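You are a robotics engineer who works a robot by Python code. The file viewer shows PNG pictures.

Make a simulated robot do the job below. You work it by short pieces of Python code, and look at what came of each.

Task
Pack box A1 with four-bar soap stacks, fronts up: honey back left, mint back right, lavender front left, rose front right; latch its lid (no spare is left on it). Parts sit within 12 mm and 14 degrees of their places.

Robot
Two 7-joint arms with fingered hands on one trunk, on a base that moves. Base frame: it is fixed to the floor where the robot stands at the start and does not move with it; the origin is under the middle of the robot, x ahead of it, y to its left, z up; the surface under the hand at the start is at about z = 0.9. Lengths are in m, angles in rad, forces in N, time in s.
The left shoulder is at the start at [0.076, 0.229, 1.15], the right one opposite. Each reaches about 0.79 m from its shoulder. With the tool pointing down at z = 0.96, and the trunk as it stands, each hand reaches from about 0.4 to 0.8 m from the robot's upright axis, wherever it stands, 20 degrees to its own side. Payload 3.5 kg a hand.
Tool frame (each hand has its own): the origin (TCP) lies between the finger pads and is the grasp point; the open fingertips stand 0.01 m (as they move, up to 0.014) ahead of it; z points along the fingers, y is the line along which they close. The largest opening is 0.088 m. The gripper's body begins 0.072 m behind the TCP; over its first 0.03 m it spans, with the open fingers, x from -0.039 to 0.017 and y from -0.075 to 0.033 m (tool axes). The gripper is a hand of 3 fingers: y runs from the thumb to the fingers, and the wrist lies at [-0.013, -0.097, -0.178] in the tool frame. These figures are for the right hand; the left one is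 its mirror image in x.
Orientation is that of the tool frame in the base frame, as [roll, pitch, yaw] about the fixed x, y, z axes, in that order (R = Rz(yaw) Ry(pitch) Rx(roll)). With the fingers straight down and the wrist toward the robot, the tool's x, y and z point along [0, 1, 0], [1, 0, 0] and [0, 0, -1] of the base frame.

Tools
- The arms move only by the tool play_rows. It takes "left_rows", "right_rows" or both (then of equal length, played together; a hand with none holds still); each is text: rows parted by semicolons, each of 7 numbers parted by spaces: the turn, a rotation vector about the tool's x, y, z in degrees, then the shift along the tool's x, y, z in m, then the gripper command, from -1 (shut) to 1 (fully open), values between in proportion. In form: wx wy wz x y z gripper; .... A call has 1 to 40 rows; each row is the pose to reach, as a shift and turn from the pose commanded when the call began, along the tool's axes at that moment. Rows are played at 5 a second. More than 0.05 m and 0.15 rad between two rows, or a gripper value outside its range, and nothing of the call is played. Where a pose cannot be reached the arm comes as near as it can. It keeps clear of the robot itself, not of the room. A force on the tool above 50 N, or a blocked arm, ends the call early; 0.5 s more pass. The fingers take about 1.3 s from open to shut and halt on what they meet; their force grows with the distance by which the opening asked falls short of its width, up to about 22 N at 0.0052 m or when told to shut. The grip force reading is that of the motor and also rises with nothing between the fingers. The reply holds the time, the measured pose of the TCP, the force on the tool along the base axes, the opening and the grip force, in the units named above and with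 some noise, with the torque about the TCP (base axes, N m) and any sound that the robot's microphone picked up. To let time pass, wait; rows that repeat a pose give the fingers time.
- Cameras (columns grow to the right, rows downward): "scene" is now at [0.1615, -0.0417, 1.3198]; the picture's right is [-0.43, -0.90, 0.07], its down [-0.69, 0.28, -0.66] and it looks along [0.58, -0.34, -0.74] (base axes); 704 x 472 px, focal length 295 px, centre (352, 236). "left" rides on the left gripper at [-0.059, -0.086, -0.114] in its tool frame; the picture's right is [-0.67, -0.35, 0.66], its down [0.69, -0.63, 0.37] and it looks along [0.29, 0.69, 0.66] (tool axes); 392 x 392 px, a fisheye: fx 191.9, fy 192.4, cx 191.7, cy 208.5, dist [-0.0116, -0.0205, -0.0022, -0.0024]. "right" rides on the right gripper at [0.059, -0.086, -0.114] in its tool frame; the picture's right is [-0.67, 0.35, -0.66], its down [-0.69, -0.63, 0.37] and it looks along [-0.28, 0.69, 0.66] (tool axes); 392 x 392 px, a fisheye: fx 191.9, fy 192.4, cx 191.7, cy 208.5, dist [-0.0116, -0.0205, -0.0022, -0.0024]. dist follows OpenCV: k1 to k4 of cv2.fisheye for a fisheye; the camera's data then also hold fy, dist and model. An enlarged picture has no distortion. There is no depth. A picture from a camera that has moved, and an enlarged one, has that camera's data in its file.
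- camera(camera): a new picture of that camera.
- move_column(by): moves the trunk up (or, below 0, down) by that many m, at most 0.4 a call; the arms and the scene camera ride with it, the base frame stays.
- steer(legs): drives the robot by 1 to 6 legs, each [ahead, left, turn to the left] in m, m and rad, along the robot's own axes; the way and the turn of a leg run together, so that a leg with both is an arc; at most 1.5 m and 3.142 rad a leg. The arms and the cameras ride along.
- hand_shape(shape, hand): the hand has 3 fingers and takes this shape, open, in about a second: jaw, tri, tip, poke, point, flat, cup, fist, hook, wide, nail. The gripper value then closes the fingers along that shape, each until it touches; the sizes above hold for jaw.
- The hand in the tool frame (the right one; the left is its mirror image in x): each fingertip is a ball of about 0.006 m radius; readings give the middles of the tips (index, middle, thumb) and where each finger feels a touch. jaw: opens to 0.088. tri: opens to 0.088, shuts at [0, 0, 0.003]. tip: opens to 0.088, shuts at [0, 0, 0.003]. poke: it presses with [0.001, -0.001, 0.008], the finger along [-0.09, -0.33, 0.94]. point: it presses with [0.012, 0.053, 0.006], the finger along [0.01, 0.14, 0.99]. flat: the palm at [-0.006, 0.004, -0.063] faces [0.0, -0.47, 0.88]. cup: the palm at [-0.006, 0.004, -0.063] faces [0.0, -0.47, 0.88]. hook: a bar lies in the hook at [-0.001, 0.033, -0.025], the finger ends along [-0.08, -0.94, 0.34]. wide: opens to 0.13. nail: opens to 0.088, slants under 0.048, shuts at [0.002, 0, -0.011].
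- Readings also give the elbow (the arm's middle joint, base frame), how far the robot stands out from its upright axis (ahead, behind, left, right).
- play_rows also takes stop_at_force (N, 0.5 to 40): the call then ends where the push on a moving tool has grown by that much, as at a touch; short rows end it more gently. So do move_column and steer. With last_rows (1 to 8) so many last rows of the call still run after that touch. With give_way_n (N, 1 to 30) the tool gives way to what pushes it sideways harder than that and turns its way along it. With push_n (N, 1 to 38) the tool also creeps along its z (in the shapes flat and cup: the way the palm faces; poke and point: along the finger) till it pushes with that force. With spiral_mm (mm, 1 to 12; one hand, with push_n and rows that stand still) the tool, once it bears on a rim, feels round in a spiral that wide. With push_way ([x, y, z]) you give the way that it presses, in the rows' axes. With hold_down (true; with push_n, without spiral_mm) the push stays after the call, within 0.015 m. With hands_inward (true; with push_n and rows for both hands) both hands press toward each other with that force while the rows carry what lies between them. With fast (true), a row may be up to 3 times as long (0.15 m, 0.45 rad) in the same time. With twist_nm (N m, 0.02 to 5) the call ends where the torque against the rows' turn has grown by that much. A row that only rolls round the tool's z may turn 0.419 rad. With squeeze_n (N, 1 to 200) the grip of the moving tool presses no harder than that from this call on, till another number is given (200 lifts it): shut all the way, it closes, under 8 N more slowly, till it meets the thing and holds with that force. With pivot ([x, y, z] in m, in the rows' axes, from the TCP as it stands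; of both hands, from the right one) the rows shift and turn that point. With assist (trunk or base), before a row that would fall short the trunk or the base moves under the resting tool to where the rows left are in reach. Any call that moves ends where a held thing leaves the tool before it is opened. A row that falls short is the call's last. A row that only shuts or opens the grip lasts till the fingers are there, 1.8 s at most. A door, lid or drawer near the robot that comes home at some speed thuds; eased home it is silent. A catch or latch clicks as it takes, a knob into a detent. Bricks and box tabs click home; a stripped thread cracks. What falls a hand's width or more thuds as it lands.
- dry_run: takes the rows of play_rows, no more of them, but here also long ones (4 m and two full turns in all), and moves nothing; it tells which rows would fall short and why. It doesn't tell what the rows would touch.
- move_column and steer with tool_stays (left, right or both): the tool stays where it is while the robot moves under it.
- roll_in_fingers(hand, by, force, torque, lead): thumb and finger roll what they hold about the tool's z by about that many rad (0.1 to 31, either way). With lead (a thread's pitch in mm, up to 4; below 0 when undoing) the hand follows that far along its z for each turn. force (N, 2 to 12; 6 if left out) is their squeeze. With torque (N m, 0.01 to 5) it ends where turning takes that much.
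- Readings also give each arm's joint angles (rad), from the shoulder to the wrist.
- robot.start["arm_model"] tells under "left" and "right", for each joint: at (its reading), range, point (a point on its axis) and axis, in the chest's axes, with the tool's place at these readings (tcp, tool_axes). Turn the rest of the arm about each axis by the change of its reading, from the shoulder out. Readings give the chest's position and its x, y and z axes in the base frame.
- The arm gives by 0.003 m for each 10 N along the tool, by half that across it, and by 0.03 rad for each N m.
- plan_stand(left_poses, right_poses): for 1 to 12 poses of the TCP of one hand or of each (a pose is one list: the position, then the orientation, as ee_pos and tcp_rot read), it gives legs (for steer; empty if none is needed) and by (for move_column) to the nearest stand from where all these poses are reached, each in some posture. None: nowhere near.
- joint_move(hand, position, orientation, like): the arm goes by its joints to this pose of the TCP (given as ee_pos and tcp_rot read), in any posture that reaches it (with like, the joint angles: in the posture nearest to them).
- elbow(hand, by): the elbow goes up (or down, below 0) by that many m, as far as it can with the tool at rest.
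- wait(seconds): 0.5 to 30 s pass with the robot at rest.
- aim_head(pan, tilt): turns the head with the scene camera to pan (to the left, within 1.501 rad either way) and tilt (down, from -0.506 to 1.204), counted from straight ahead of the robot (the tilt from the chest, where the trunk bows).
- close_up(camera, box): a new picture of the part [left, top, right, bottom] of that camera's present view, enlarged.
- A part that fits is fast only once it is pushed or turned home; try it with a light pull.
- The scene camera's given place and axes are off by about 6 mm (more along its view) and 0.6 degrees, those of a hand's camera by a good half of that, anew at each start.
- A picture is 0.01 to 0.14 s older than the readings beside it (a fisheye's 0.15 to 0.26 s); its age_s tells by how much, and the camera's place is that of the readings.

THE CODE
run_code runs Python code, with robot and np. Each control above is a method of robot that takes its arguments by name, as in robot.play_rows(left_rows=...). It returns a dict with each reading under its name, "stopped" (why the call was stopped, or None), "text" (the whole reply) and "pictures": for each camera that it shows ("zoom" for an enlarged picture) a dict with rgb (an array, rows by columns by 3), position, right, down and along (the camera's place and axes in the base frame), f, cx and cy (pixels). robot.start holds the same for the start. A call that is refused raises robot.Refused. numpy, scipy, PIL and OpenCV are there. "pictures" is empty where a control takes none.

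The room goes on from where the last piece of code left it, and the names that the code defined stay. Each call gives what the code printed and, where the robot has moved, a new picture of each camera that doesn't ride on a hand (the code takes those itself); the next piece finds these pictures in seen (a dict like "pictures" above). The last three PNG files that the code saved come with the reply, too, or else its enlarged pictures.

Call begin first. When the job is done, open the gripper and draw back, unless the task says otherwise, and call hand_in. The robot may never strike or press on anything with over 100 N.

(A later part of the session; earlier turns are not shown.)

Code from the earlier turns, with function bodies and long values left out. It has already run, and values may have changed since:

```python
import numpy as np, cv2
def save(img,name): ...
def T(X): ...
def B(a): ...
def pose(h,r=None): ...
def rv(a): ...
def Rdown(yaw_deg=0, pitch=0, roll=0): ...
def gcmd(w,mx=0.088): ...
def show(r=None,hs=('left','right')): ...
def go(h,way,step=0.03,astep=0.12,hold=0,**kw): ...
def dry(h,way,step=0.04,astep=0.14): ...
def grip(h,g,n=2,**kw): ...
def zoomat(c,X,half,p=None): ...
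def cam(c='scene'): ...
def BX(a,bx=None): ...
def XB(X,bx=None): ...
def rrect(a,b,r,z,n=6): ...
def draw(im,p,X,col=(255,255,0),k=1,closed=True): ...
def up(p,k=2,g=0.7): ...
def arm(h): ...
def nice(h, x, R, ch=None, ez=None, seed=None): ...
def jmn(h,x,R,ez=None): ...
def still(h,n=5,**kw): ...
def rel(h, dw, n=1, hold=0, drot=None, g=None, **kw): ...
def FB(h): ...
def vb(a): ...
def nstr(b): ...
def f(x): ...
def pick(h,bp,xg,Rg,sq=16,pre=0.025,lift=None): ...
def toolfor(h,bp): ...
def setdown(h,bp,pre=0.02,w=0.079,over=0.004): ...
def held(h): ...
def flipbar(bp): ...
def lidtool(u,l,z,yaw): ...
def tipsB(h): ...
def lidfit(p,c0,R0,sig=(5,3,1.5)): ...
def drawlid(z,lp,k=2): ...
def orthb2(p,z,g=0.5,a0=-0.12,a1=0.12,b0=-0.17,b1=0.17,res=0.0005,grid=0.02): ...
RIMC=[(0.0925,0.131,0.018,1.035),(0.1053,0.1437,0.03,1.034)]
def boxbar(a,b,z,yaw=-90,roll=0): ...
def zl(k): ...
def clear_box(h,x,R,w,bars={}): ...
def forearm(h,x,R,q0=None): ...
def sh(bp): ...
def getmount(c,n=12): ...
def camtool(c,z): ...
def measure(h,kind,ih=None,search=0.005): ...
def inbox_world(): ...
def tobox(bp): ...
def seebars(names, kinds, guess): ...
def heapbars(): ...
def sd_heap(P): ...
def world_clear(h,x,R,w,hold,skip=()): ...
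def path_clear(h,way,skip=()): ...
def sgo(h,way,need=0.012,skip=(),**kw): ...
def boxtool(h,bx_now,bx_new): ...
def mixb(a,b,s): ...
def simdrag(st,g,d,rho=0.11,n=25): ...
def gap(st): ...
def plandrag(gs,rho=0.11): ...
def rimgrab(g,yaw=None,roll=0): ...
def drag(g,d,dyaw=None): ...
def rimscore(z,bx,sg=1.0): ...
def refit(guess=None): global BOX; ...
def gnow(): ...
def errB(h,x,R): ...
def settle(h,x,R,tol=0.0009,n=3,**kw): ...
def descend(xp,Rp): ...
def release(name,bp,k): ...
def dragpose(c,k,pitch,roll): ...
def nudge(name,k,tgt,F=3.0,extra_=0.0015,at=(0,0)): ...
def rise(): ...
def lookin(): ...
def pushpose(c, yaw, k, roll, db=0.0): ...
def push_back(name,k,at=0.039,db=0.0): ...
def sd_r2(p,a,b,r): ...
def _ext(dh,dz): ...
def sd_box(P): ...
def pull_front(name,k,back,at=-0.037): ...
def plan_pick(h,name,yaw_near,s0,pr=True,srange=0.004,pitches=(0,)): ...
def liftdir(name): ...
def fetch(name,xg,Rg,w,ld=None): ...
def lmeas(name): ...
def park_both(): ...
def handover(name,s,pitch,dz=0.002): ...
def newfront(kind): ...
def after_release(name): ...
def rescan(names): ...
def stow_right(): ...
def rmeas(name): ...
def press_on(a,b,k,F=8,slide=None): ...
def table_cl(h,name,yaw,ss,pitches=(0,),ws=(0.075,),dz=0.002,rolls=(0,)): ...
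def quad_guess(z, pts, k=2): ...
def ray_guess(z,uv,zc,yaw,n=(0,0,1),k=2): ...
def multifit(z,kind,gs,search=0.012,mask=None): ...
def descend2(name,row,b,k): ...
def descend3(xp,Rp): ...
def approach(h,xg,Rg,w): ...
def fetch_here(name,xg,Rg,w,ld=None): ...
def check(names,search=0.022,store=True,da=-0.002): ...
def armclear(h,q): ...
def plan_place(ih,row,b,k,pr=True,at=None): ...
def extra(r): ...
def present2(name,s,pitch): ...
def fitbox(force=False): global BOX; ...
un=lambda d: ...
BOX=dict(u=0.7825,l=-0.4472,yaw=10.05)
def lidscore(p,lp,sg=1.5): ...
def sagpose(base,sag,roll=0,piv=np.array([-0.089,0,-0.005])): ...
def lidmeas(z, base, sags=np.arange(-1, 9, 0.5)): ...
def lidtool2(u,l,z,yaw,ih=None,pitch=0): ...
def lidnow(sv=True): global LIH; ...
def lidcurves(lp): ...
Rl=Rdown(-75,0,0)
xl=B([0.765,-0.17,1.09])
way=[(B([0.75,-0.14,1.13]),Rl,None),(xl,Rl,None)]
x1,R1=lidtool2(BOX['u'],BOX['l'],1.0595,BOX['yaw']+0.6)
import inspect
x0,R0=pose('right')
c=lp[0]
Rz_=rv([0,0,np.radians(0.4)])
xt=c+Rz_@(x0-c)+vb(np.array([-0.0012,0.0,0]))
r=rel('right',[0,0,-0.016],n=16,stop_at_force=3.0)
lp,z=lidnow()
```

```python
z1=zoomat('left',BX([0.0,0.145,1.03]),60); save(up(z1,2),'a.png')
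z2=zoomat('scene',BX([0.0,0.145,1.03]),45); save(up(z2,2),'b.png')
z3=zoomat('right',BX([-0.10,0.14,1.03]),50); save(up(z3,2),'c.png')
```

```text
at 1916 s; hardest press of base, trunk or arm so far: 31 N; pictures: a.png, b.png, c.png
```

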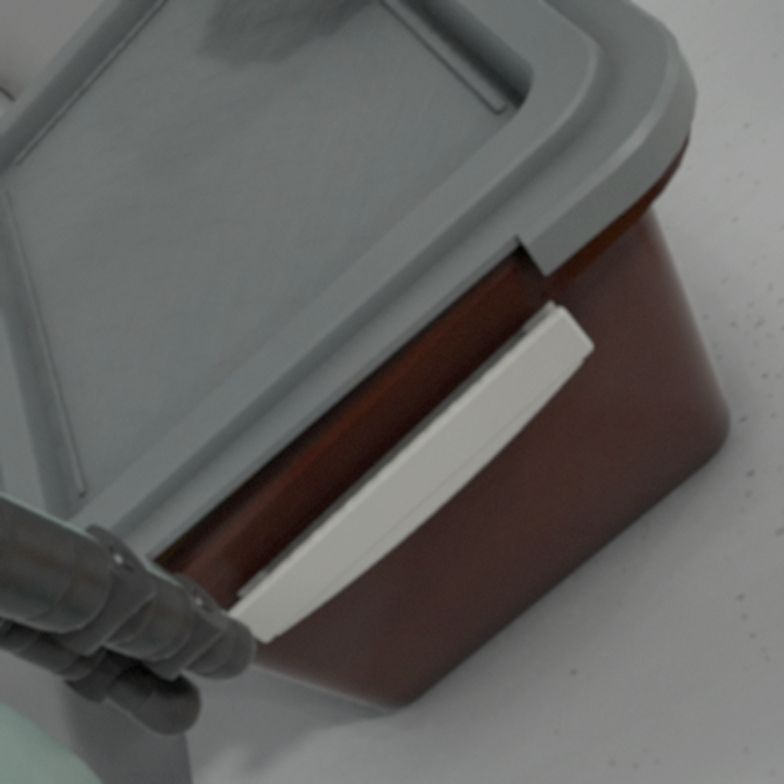

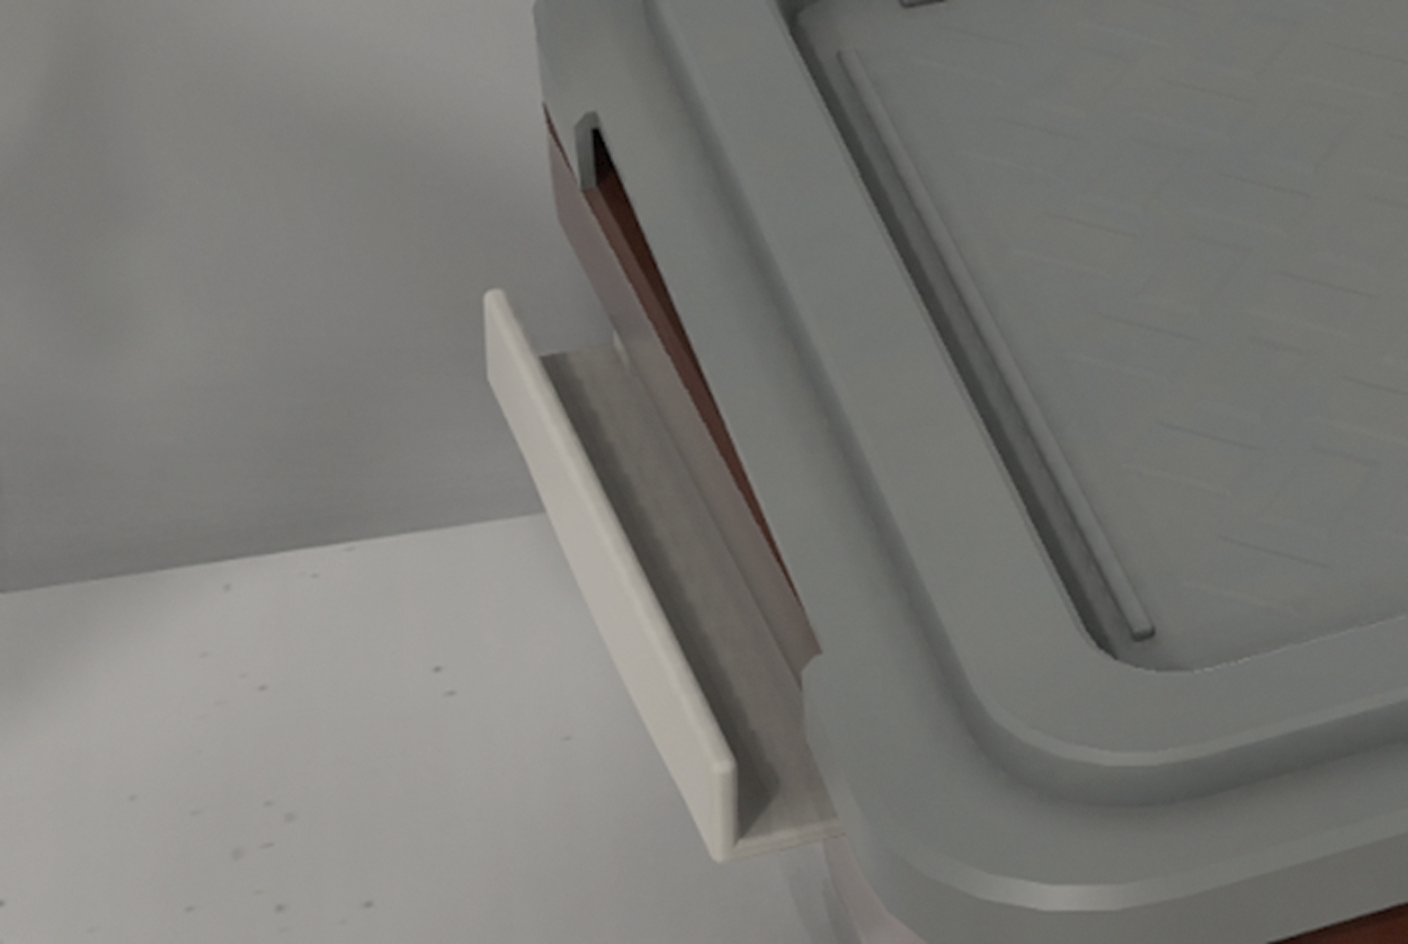

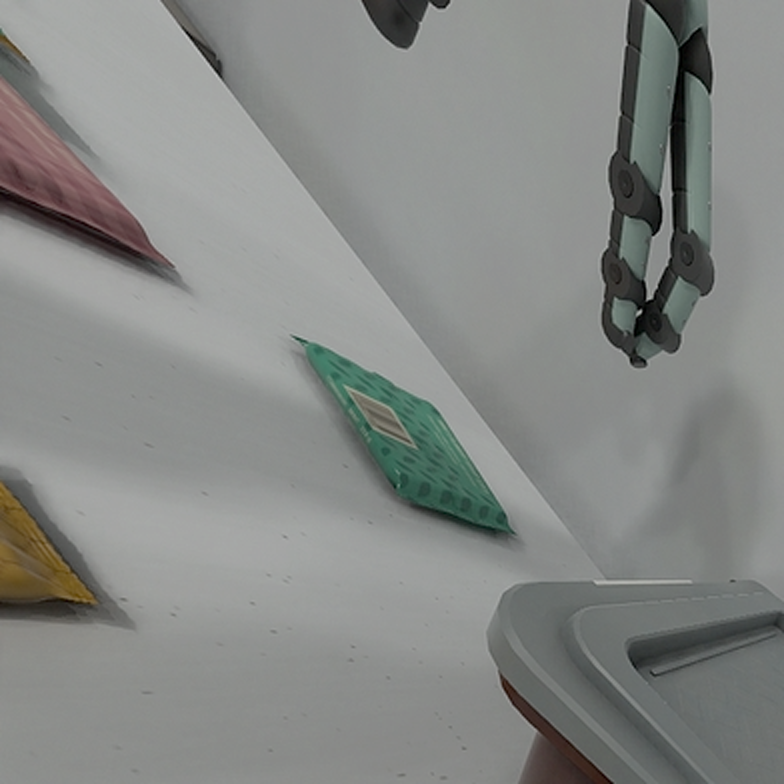

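```python
r=rel('right',vb(np.array([0.0015,0.0,0.0005])),n=4,hold=2,drot=[0,0,np.radians(1.4)],stop_at_force=4); show(hs=('right',)); print(FB('right'))
lp,z=lidnow()
z2=zoomat('scene',BX([0.0,0.145,1.03]),45); save(up(z2,2),'b.png')
save(up(cam('right'),2),'c.png')
```

```text
r T [ 0.6851 -0.4574  1.0465] y [0.956 0.185 0.228] z [ 0.234 -0.007 -0.972] F [ 1.8 -0.4  0.2] op 0.0202 gf 22.1
[ 1.7 -0.7  0.2]
grid [ 2.35 -0.5   1.  ] refined [ 1.  -2.   0.1 -5.5 -0.2 -5.6] 3.82
lid in box [   1.3    0.1 1046.9] yaw -0.62 n [-0.012  0.029  1.   ]
at 1918 s; hardest press of base, trunk or arm so far: 31 N; pictures: scene, a.png, b.png, c.png
```

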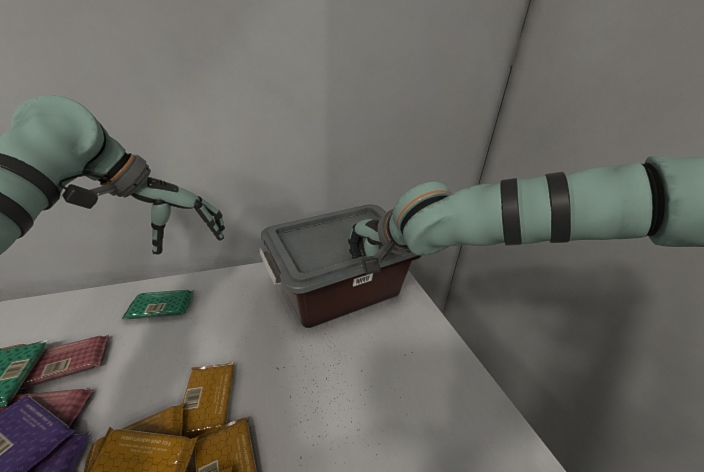

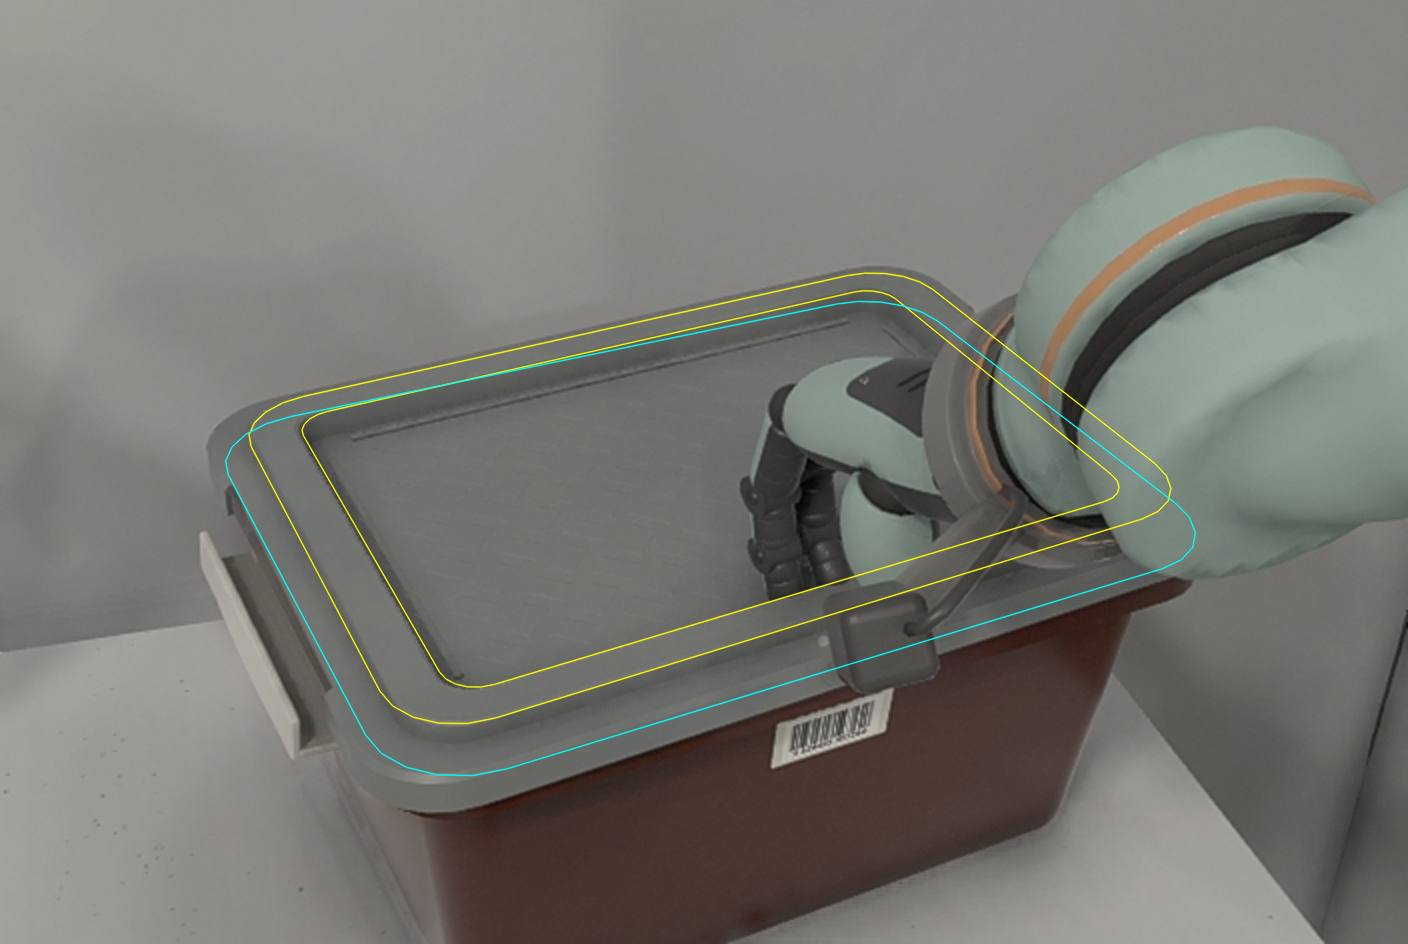

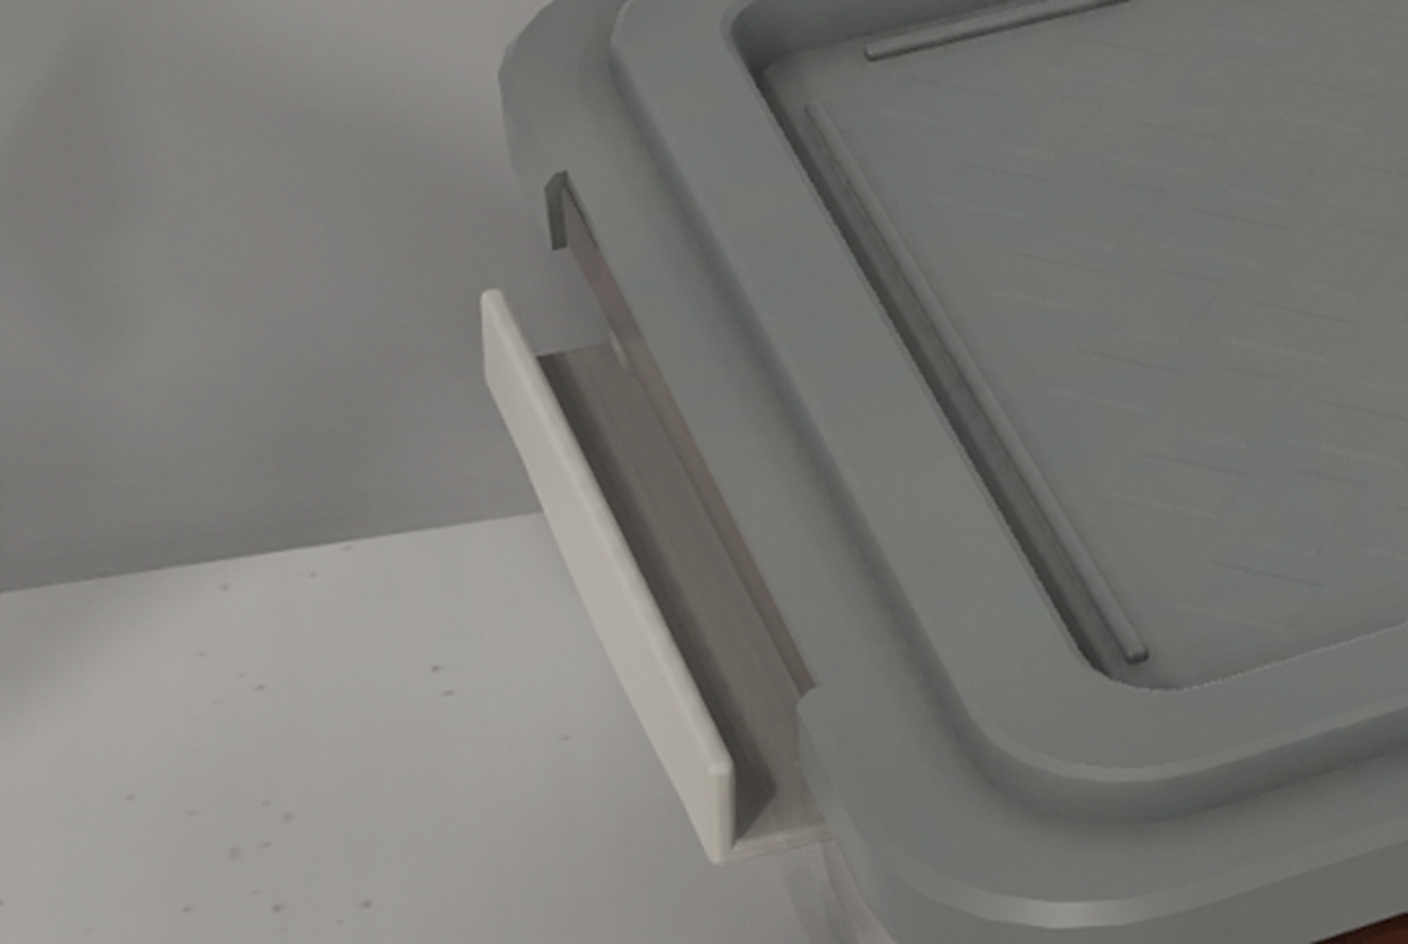

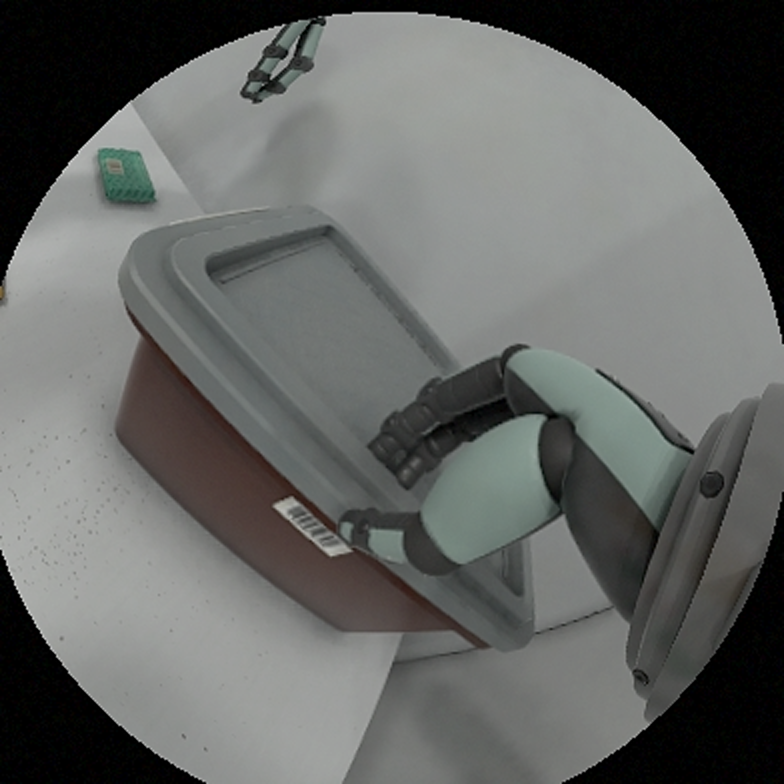

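```python
r=rel('right',vb(np.array([-0.0003,-0.0018,-0.0008])),n=4,hold=2,stop_at_force=4); show(hs=('right',)); print(FB('right'))
lp,z=lidnow()
z2=zoomat('scene',BX([0.0,0.145,1.03]),45); save(up(z2,2),'b.png')
save(up(cam('right'),2),'c.png')
```

```text
r T [ 0.6889 -0.4592  1.0459] y [0.956 0.189 0.226] z [ 0.232 -0.008 -0.973] F [ 4.1  1.2 -1.1] op 0.0201 gf 21.9
[ 4.2  0.4 -1.1]
grid [ 2.33  0.   -1.  ] refined [ 1.7 -2.4 -2.2 -0.5 -1.8 -4.5] 3.93
lid in box [   5.6   -2.1 1043. ] yaw 0.14 n [-0.016  0.023  1.   ]
at 1919 s; hardest press of base, trunk or arm so far: 31 N; pictures: scene, a.png, b.png, c.png
```

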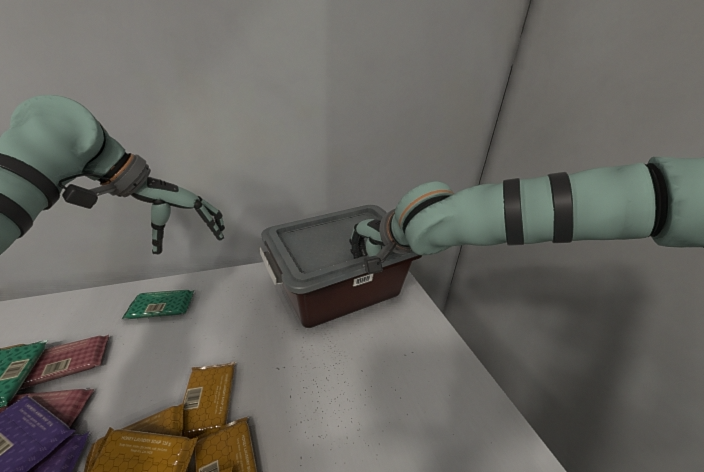

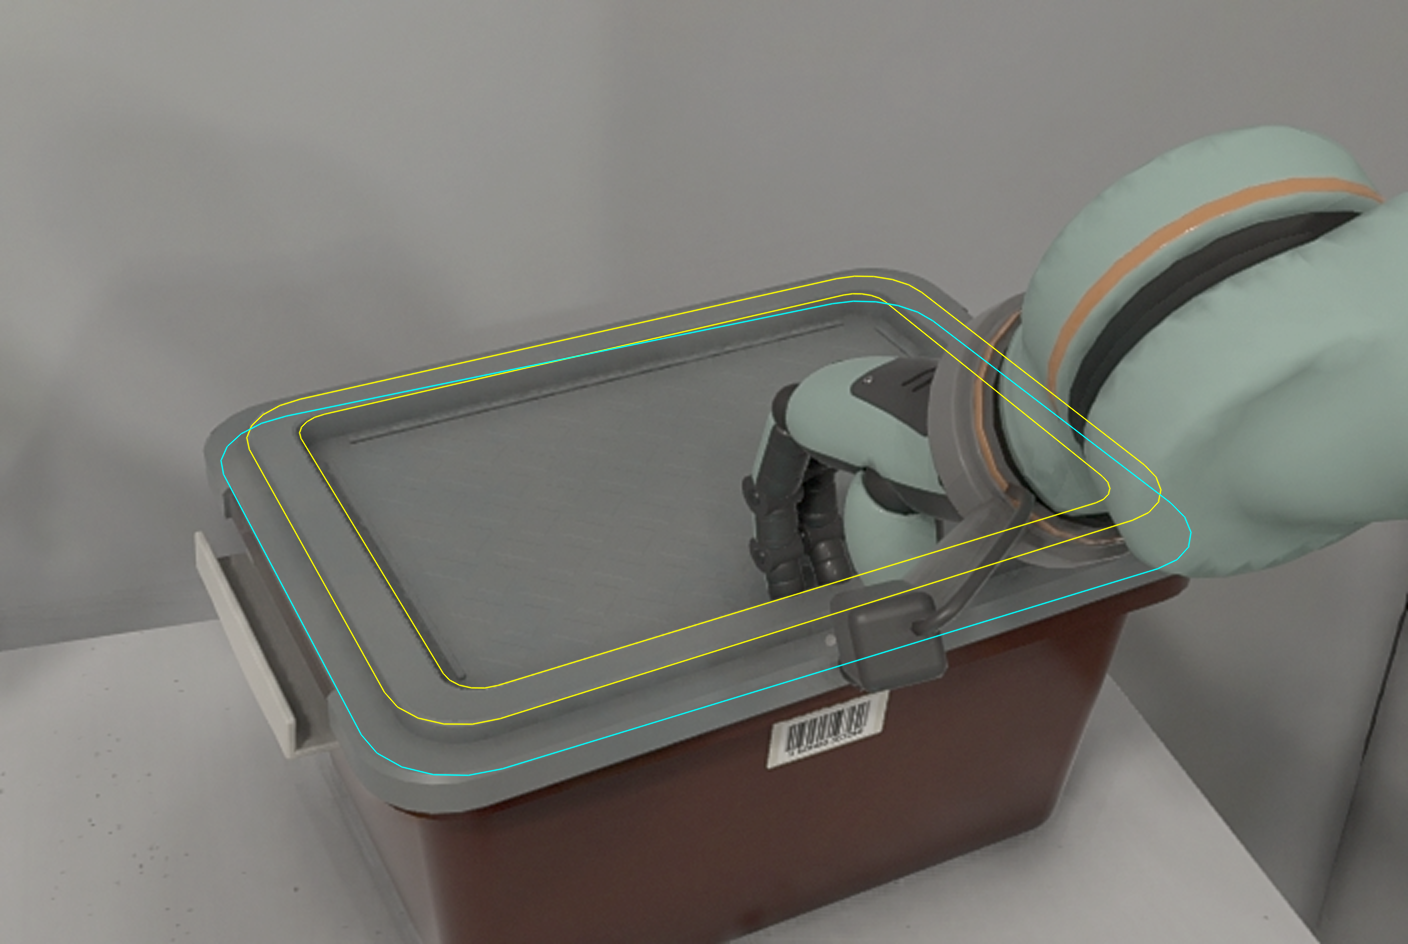

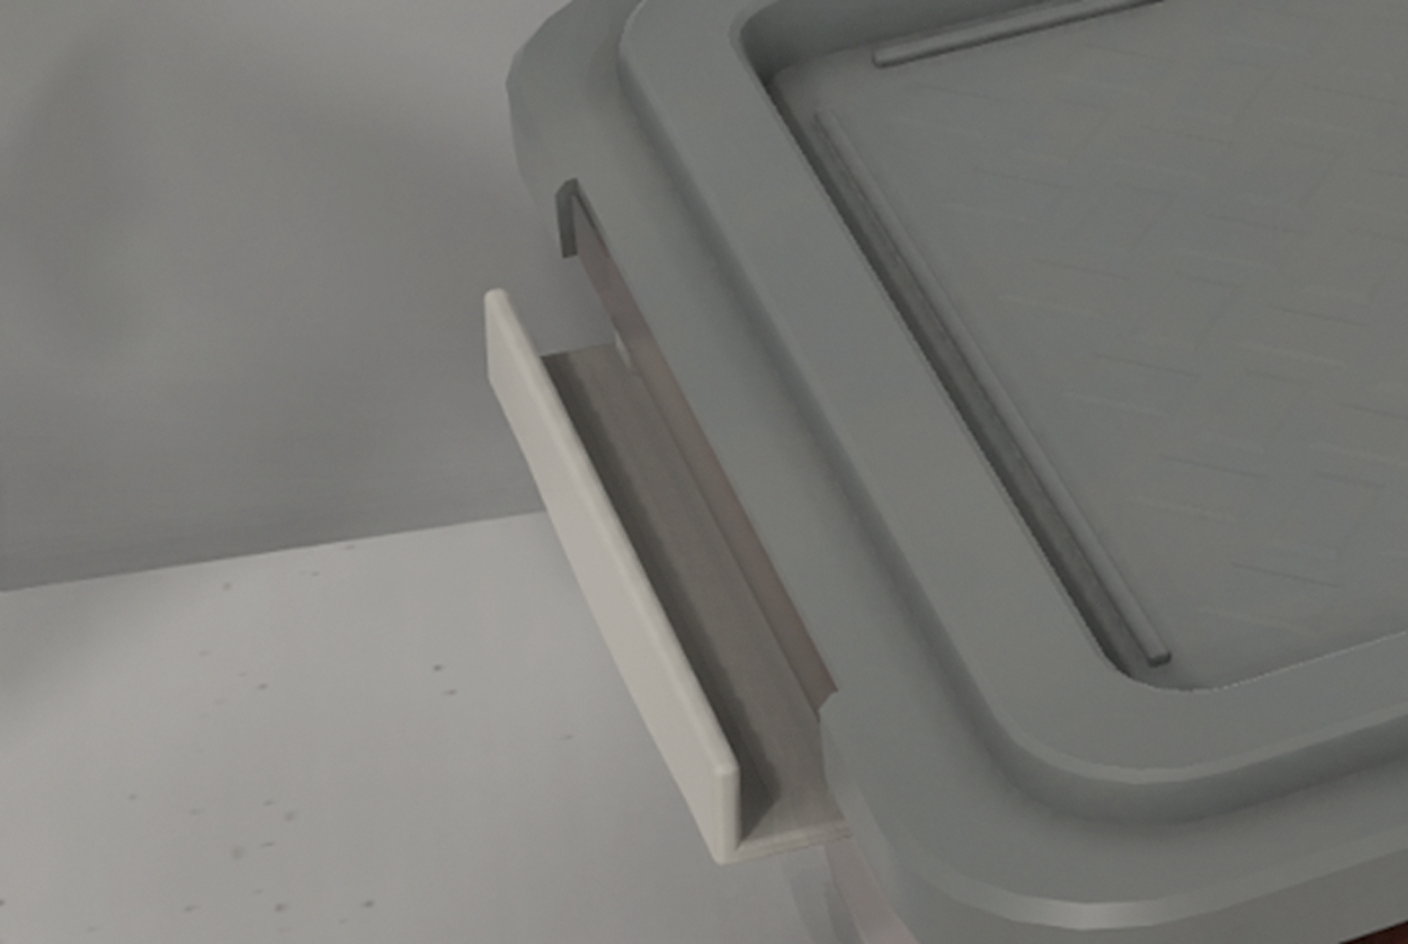

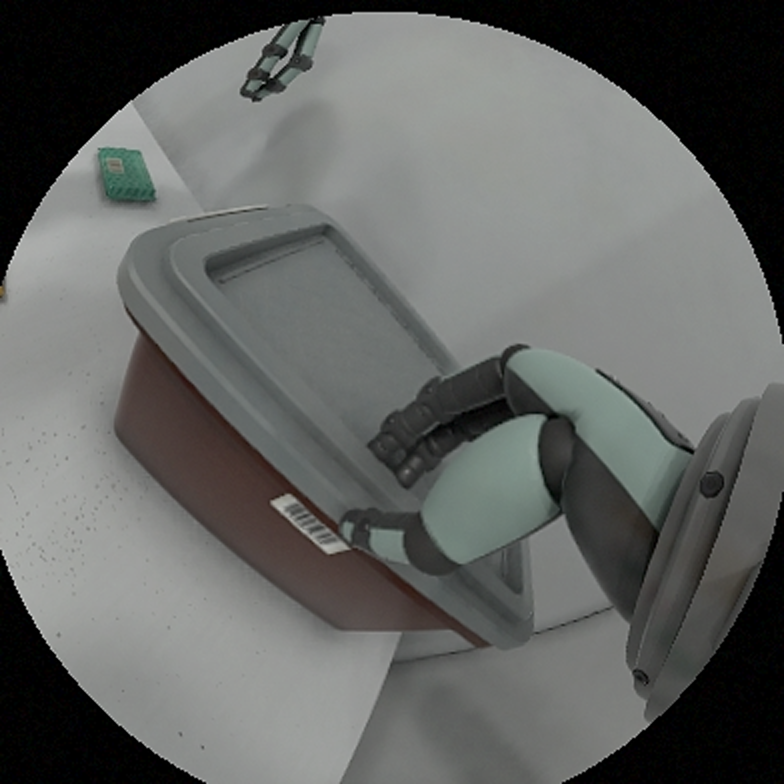

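```python
r=still('right',4); show(hs=('right',)); print([l for l in r['text'].split('\n') if l.startswith('right_')])
r=grip('right',gcmd(0.038),n=4); show(hs=('right',))
lp,z=lidnow()
save(up(cam('right'),2),'c.png')
```

```text
r T [ 0.6889 -0.4592  1.0459] y [0.956 0.189 0.226] z [ 0.232 -0.008 -0.973] F [ 4.1  0.9 -0.8] op 0.0201 gf 21.9
['right_ee_pos: [0.4571, -0.6903, 1.0459]', 'right_tcp_rot: [2.913, 0.051, 1.356]', 'right_contact_force: [4.1, -0.8, -0.8]', 'right_mean force: [3.17, 0.1, -0.98]', 'right_wrist_torque: [0.01, 0.07, -0.06]', 'right_opening: 0.0201', 'right_grasp_force: 21.9', 'right_shape: jaw', 'right_fingertips: [[0.0077, 0.0176, 0.0025], [-0.009, 0.0159, 0.0035], [0.0007, -0.0168, 0.0022]]', 'right_touch: [[0.0066, 0.0138, 0.0035], [-0.0104, 0.0138, 0.0077], [0.0007, -0.0146, 0.0024]]', 'right_joint angles: [-0.962, 2.545, 1.119, 1.794, 1.351, -0.775, 1.375]', 'right_elbow: [0.0559, -0.7481, 1.287]']
r T [ 0.6852 -0.4611  1.0465] y [0.955 0.191 0.227] z [ 0.233 -0.007 -0.972] F [-0.8  0.4 -0.5] op 0.0379 gf 0.0
grid [ 2.45 -1.    1.  ] refined [ 2.1  1.4 -1.8 -0.4 -1.6 -1.3] 3.32
lid in box [   1.7    0.6 1045.7] yaw 1.74 n [-0.031 -0.013  0.999]
at 1922 s; hardest press of base, trunk or arm so far: 31 N; pictures: scene, a.png, c.png
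```

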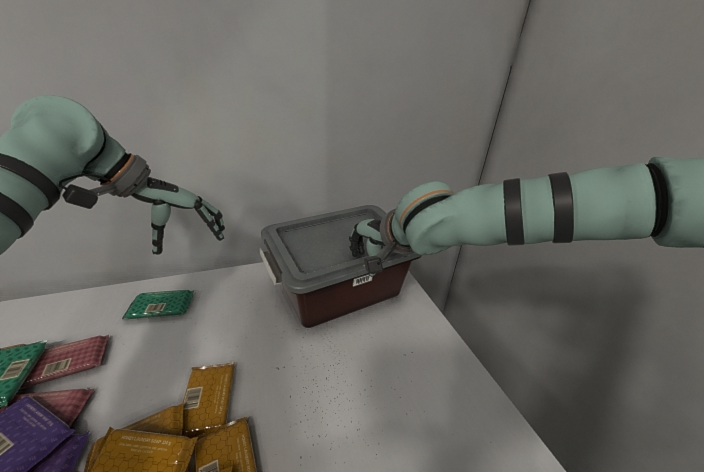

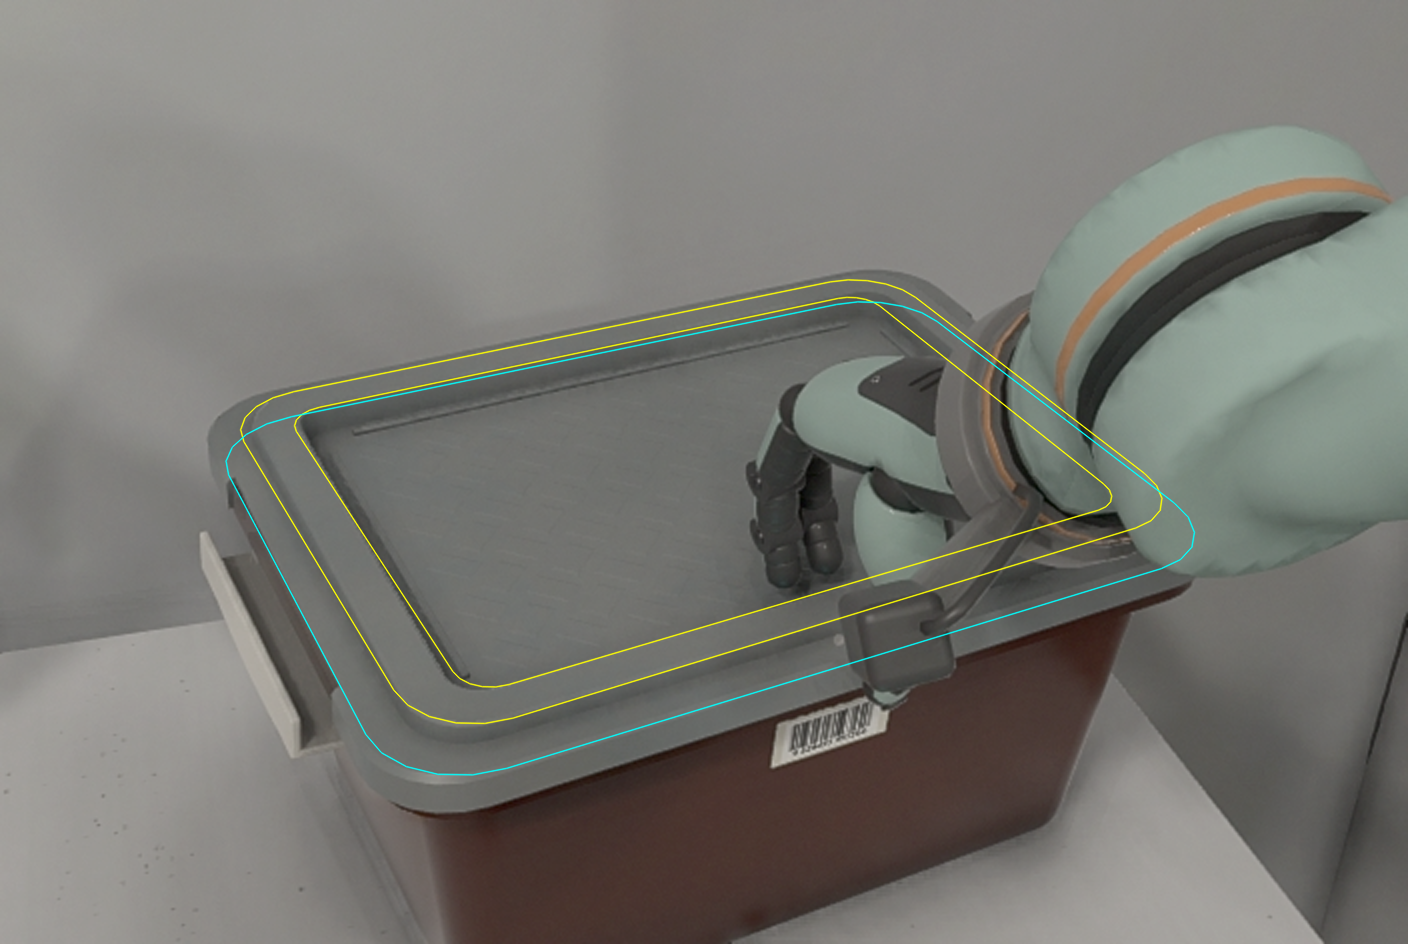

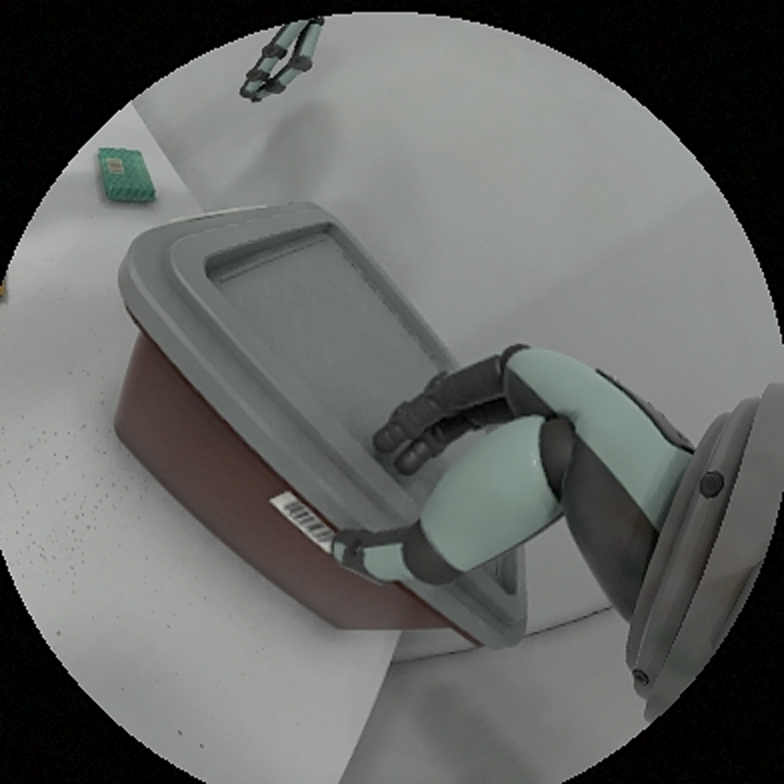

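```python
LIDP=None
r=rel('right',[0,0,0.05],n=4); show(hs=('right',))
x,R=pose('right')
way=[(B([0.66,-0.62,1.13]),R,None)]
print(dry('right',way))
print(path_clear('right',way) if 'path_clear' in globals() else '')
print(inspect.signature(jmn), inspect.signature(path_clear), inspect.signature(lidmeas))
```

```text
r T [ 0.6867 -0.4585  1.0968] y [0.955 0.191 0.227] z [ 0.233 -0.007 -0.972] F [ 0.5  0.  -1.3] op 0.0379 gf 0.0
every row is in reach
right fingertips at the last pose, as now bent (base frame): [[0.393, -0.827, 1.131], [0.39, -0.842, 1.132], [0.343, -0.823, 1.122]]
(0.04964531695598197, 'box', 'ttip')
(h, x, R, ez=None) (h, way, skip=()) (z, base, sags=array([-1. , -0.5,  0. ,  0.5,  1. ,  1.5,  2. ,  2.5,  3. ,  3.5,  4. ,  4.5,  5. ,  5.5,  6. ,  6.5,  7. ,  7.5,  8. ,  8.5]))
at 1923 s; hardest press of base, trunk or arm so far: 31 N; pictures: scene
```

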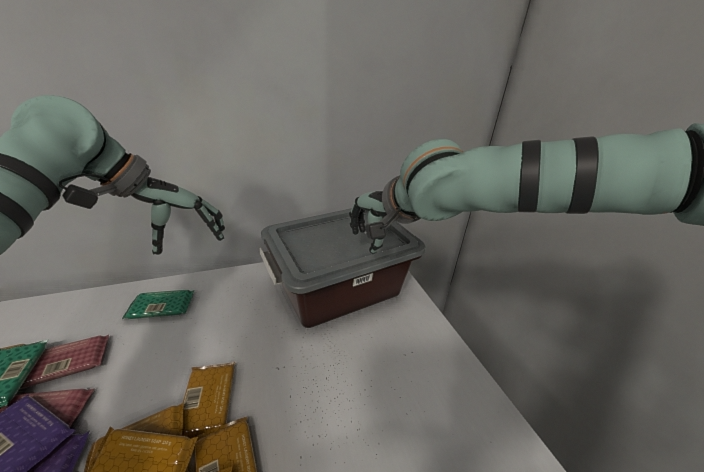

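```python
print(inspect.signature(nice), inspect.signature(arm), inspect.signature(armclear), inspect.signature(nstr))
for tgt,Rr in [(B([0.62,-0.56,1.17]),Rdown(10,15,0)),(B([0.72,-0.69,1.08]),Rdown(45,15,0)),(B([0.74,-0.68,1.06]),Rdown(50,20,0))]:
    print(nstr('right',tgt,Rr))
print(dry('right',[(B([0.62,-0.56,1.17]),Rdown(10,15,0),None),(B([0.72,-0.69,1.08]),Rdown(45,15,0),None)]))
print(robot.start['arm_model']['right'])
```

```text
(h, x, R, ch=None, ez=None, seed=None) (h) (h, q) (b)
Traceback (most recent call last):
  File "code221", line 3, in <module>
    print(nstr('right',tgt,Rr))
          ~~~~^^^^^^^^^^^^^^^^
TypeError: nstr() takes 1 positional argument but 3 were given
at 1923 s; hardest press of base, trunk or arm so far: 31 N; pictures: none, as the robot has not moved
```

```python
for tgt,Rr in [(B([0.62,-0.56,1.17]),Rdown(10,15,0)),(B([0.72,-0.69,1.08]),Rdown(45,15,0)),(B([0.74,-0.68,1.06]),Rdown(50,20,0)),(B([0.78,-0.66,1.08]),Rdown(30,20,0))]:
    b=nice('right',tgt,Rr); print(nstr(b) if b is not None else None)
print(dry('right',[(B([0.62,-0.56,1.17]),Rdown(10,15,0),None),(B([0.72,-0.69,1.08]),Rdown(45,15,0),None)]))
print([(j['range']) for j in robot.start['arm_model']['right']['joints']] if 'joints' in robot.start['arm_model']['right'] else robot.start['arm_model']['right'])
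print(arm('right'))
```

```text
[ 1.87  1.66 -1.34  1.73  2.3  -1.31  0.81] elbow [ 0.28 -0.75  1.26] mg 0.57
None
None
None
right hand would fall short: row 7, 8, 9 (row 7: joint 1, 5 at its end (1 is at the shoulder); short by 0.02 m and 0.07 rad; no clear posture reaches the last pose from here; it does with the base 0.1 m ahead and 0.0 to the left; it does with the tool turned by [-0.209, -0.471, -0.105] rad about the base axes; with assist the robot looks for a place from which the rows are in reach)
right fingertips at the last pose, as now bent (base frame): [[0.416, -0.9, 1.077], [0.421, -0.914, 1.074], [0.371, -0.925, 1.077]]
{'at': [-0.44471, 1.64305, 1.44059, 2.09003, 2.474, -2.05338, 1.23465], 'range': [[-1.15192, 2.96706], [-0.40143, 2.56563], [-2.56563, 2.56563], [0.03491, 2.51327], [-2.86234, 2.86234], [-2.86234, 2.86234], [-3.00197, 3.00197]], 'point': [[0.0373, -0.1709, 0.0012], [0.0287, -0.2377, 0.0032], [0.0199, -0.3272, 0.0117], [0.0146, -0.5352, 0.0562], [0.0664, -0.5124, 0.1336], [0.1654, -0.4119, 0.2674], [0.2057, -0.4121, 0.2299]], 'axis': [[-0.001, -0.9548, 0.2973], [-0.9036, 0.1282, 0.4088], [-0.0977, -0.9907, 0.0949], [-0.8417, 0.1331, 0.5232], [0.5094, 0.5166, 0.6882], [0.923, -0.2855, 0.2579], [0.7316, -0.0025, -0.6817]], 'slides': [False, False, False, False, False, False, False], 'tcp': [0.2918, -0.3998, 0.1091], 'tool_axes': [[0.0008, 1.0, -0.0028], [0.9848, -0.0003, 0.174], [0.174, -0.0029, -0.9847]]}
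right q [-0.85  2.53  1.13  1.75  1.57 -0.83  1.22] elbow [ 0.33  -0.668  1.307] wrist [ 0.551 -0.486  1.251]
None
at 1923 s; hardest press of base, trunk or arm so far: 31 N; pictures: scene
```

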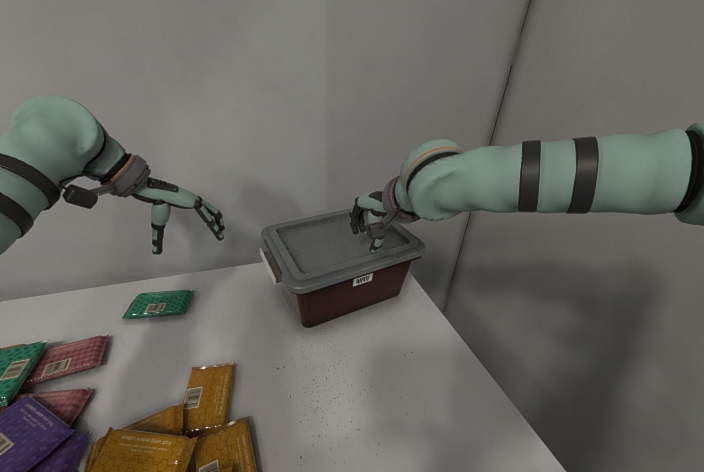

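```python
import time
t=time.time()
for P in [BX([0,-0.175,1.02]),B([0.70,-0.68,1.08])]:
    print(T(P))
    for yaw in (-10,10,30,50):
        for pit in (10,25,40):
            b=nice('right',P,Rdown(yaw,pit,0)); print(yaw,pit,nstr(b) if b is not None else None)
print(time.time()-t)
```

```text
[ 0.813  -0.6195  1.02  ]
-10 10 [ 1.47  1.03 -1.04  0.89  1.74 -1.21  0.75] elbow [ 0.43 -0.66  1.16] mg 1.05
-10 25 [ 1.37  1.04 -0.89  0.83  1.93 -1.14  0.63] elbow [ 0.42 -0.67  1.14] mg 0.93
-10 40 [ 1.28  1.01 -0.71  0.73  2.12 -1.13  0.5 ] elbow [ 0.41 -0.68  1.12] mg 0.74
10 10 [ 1.49  0.92 -0.87  0.58  1.97 -1.33  0.16] elbow [ 0.44 -0.64  1.16] mg 0.74
10 25 None
10 40 None
30 10 None
30 25 None
30 40 None
50 10 None
50 25 None
50 40 None
[ 0.7  -0.68  1.08]
-10 10 [ 1.38  1.51 -1.    1.42  1.92 -1.28  0.88] elbow [ 0.32 -0.75  1.2 ] mg 0.94
-10 25 [ 1.24  1.54 -0.9   1.35  2.15 -1.14  0.74] elbow [ 0.31 -0.76  1.19] mg 0.72
-10 40 [ 0.84  1.29 -0.19  1.26  2.1  -1.38  0.8 ] elbow [ 0.32 -0.76  1.11] mg 0.76
10 10 [ 1.29  1.43 -0.84  1.24  2.16 -1.38  0.39] elbow [ 0.33 -0.75  1.18] mg 0.70
10 25 [ 1.09  1.22 -0.31  1.04  2.19 -1.71  0.48] elbow [ 0.36 -0.73  1.13] mg 0.68
10 40 [ 1.1   1.07 -0.02  0.83  2.22 -1.93  0.55] elbow [ 0.38 -0.71  1.11] mg 0.64
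30 10 [ 1.21  1.17 -0.35  0.96  2.18 -1.88  0.15] elbow [ 0.38 -0.72  1.14] mg 0.68
30 25 [ 1.36  1.01 -0.14  0.55  2.19 -2.19  0.21] elbow [ 0.41 -0.68  1.15] mg 0.67
30 40 None
50 10 [ 1.43  1.01 -0.31  0.53  2.27 -2.24 -0.15] elbow [ 0.42 -0.67  1.17] mg 0.59
50 25 None
50 40 None
3.923794746398926
at 1923 s; hardest press of base, trunk or arm so far: 31 N; pictures: none, as the robot has not moved
```

```python
way=[(B([0.60,-0.50,1.18]),Rdown(8,15,0),None)]
print(dry('right',way))
sgo('right',way); arm('right')
tg=(B([0.60,-0.58,1.18]),Rdown(-10,15,0)); b=nice('right',*tg); print(nstr(b))
z=zoomat('scene',BX([0,0,1.04]),115); save(up(z,2),'a.png')
```

```text
every row is in reach
right fingertips at the last pose, as now bent (base frame): [[0.384, -0.694, 1.177], [0.381, -0.708, 1.174], [0.333, -0.687, 1.178]]
right q [-0.72  2.25  1.25  1.72  2.33 -1.2   0.94] elbow [ 0.268 -0.721  1.3  ] wrist [ 0.508 -0.573  1.352]
[ 1.93  1.74 -1.34  1.89  2.11 -1.42  1.31] elbow [ 0.26 -0.76  1.27] mg 0.75
at 1925 s; hardest press of base, trunk or arm so far: 31 N; pictures: scene, a.png
```

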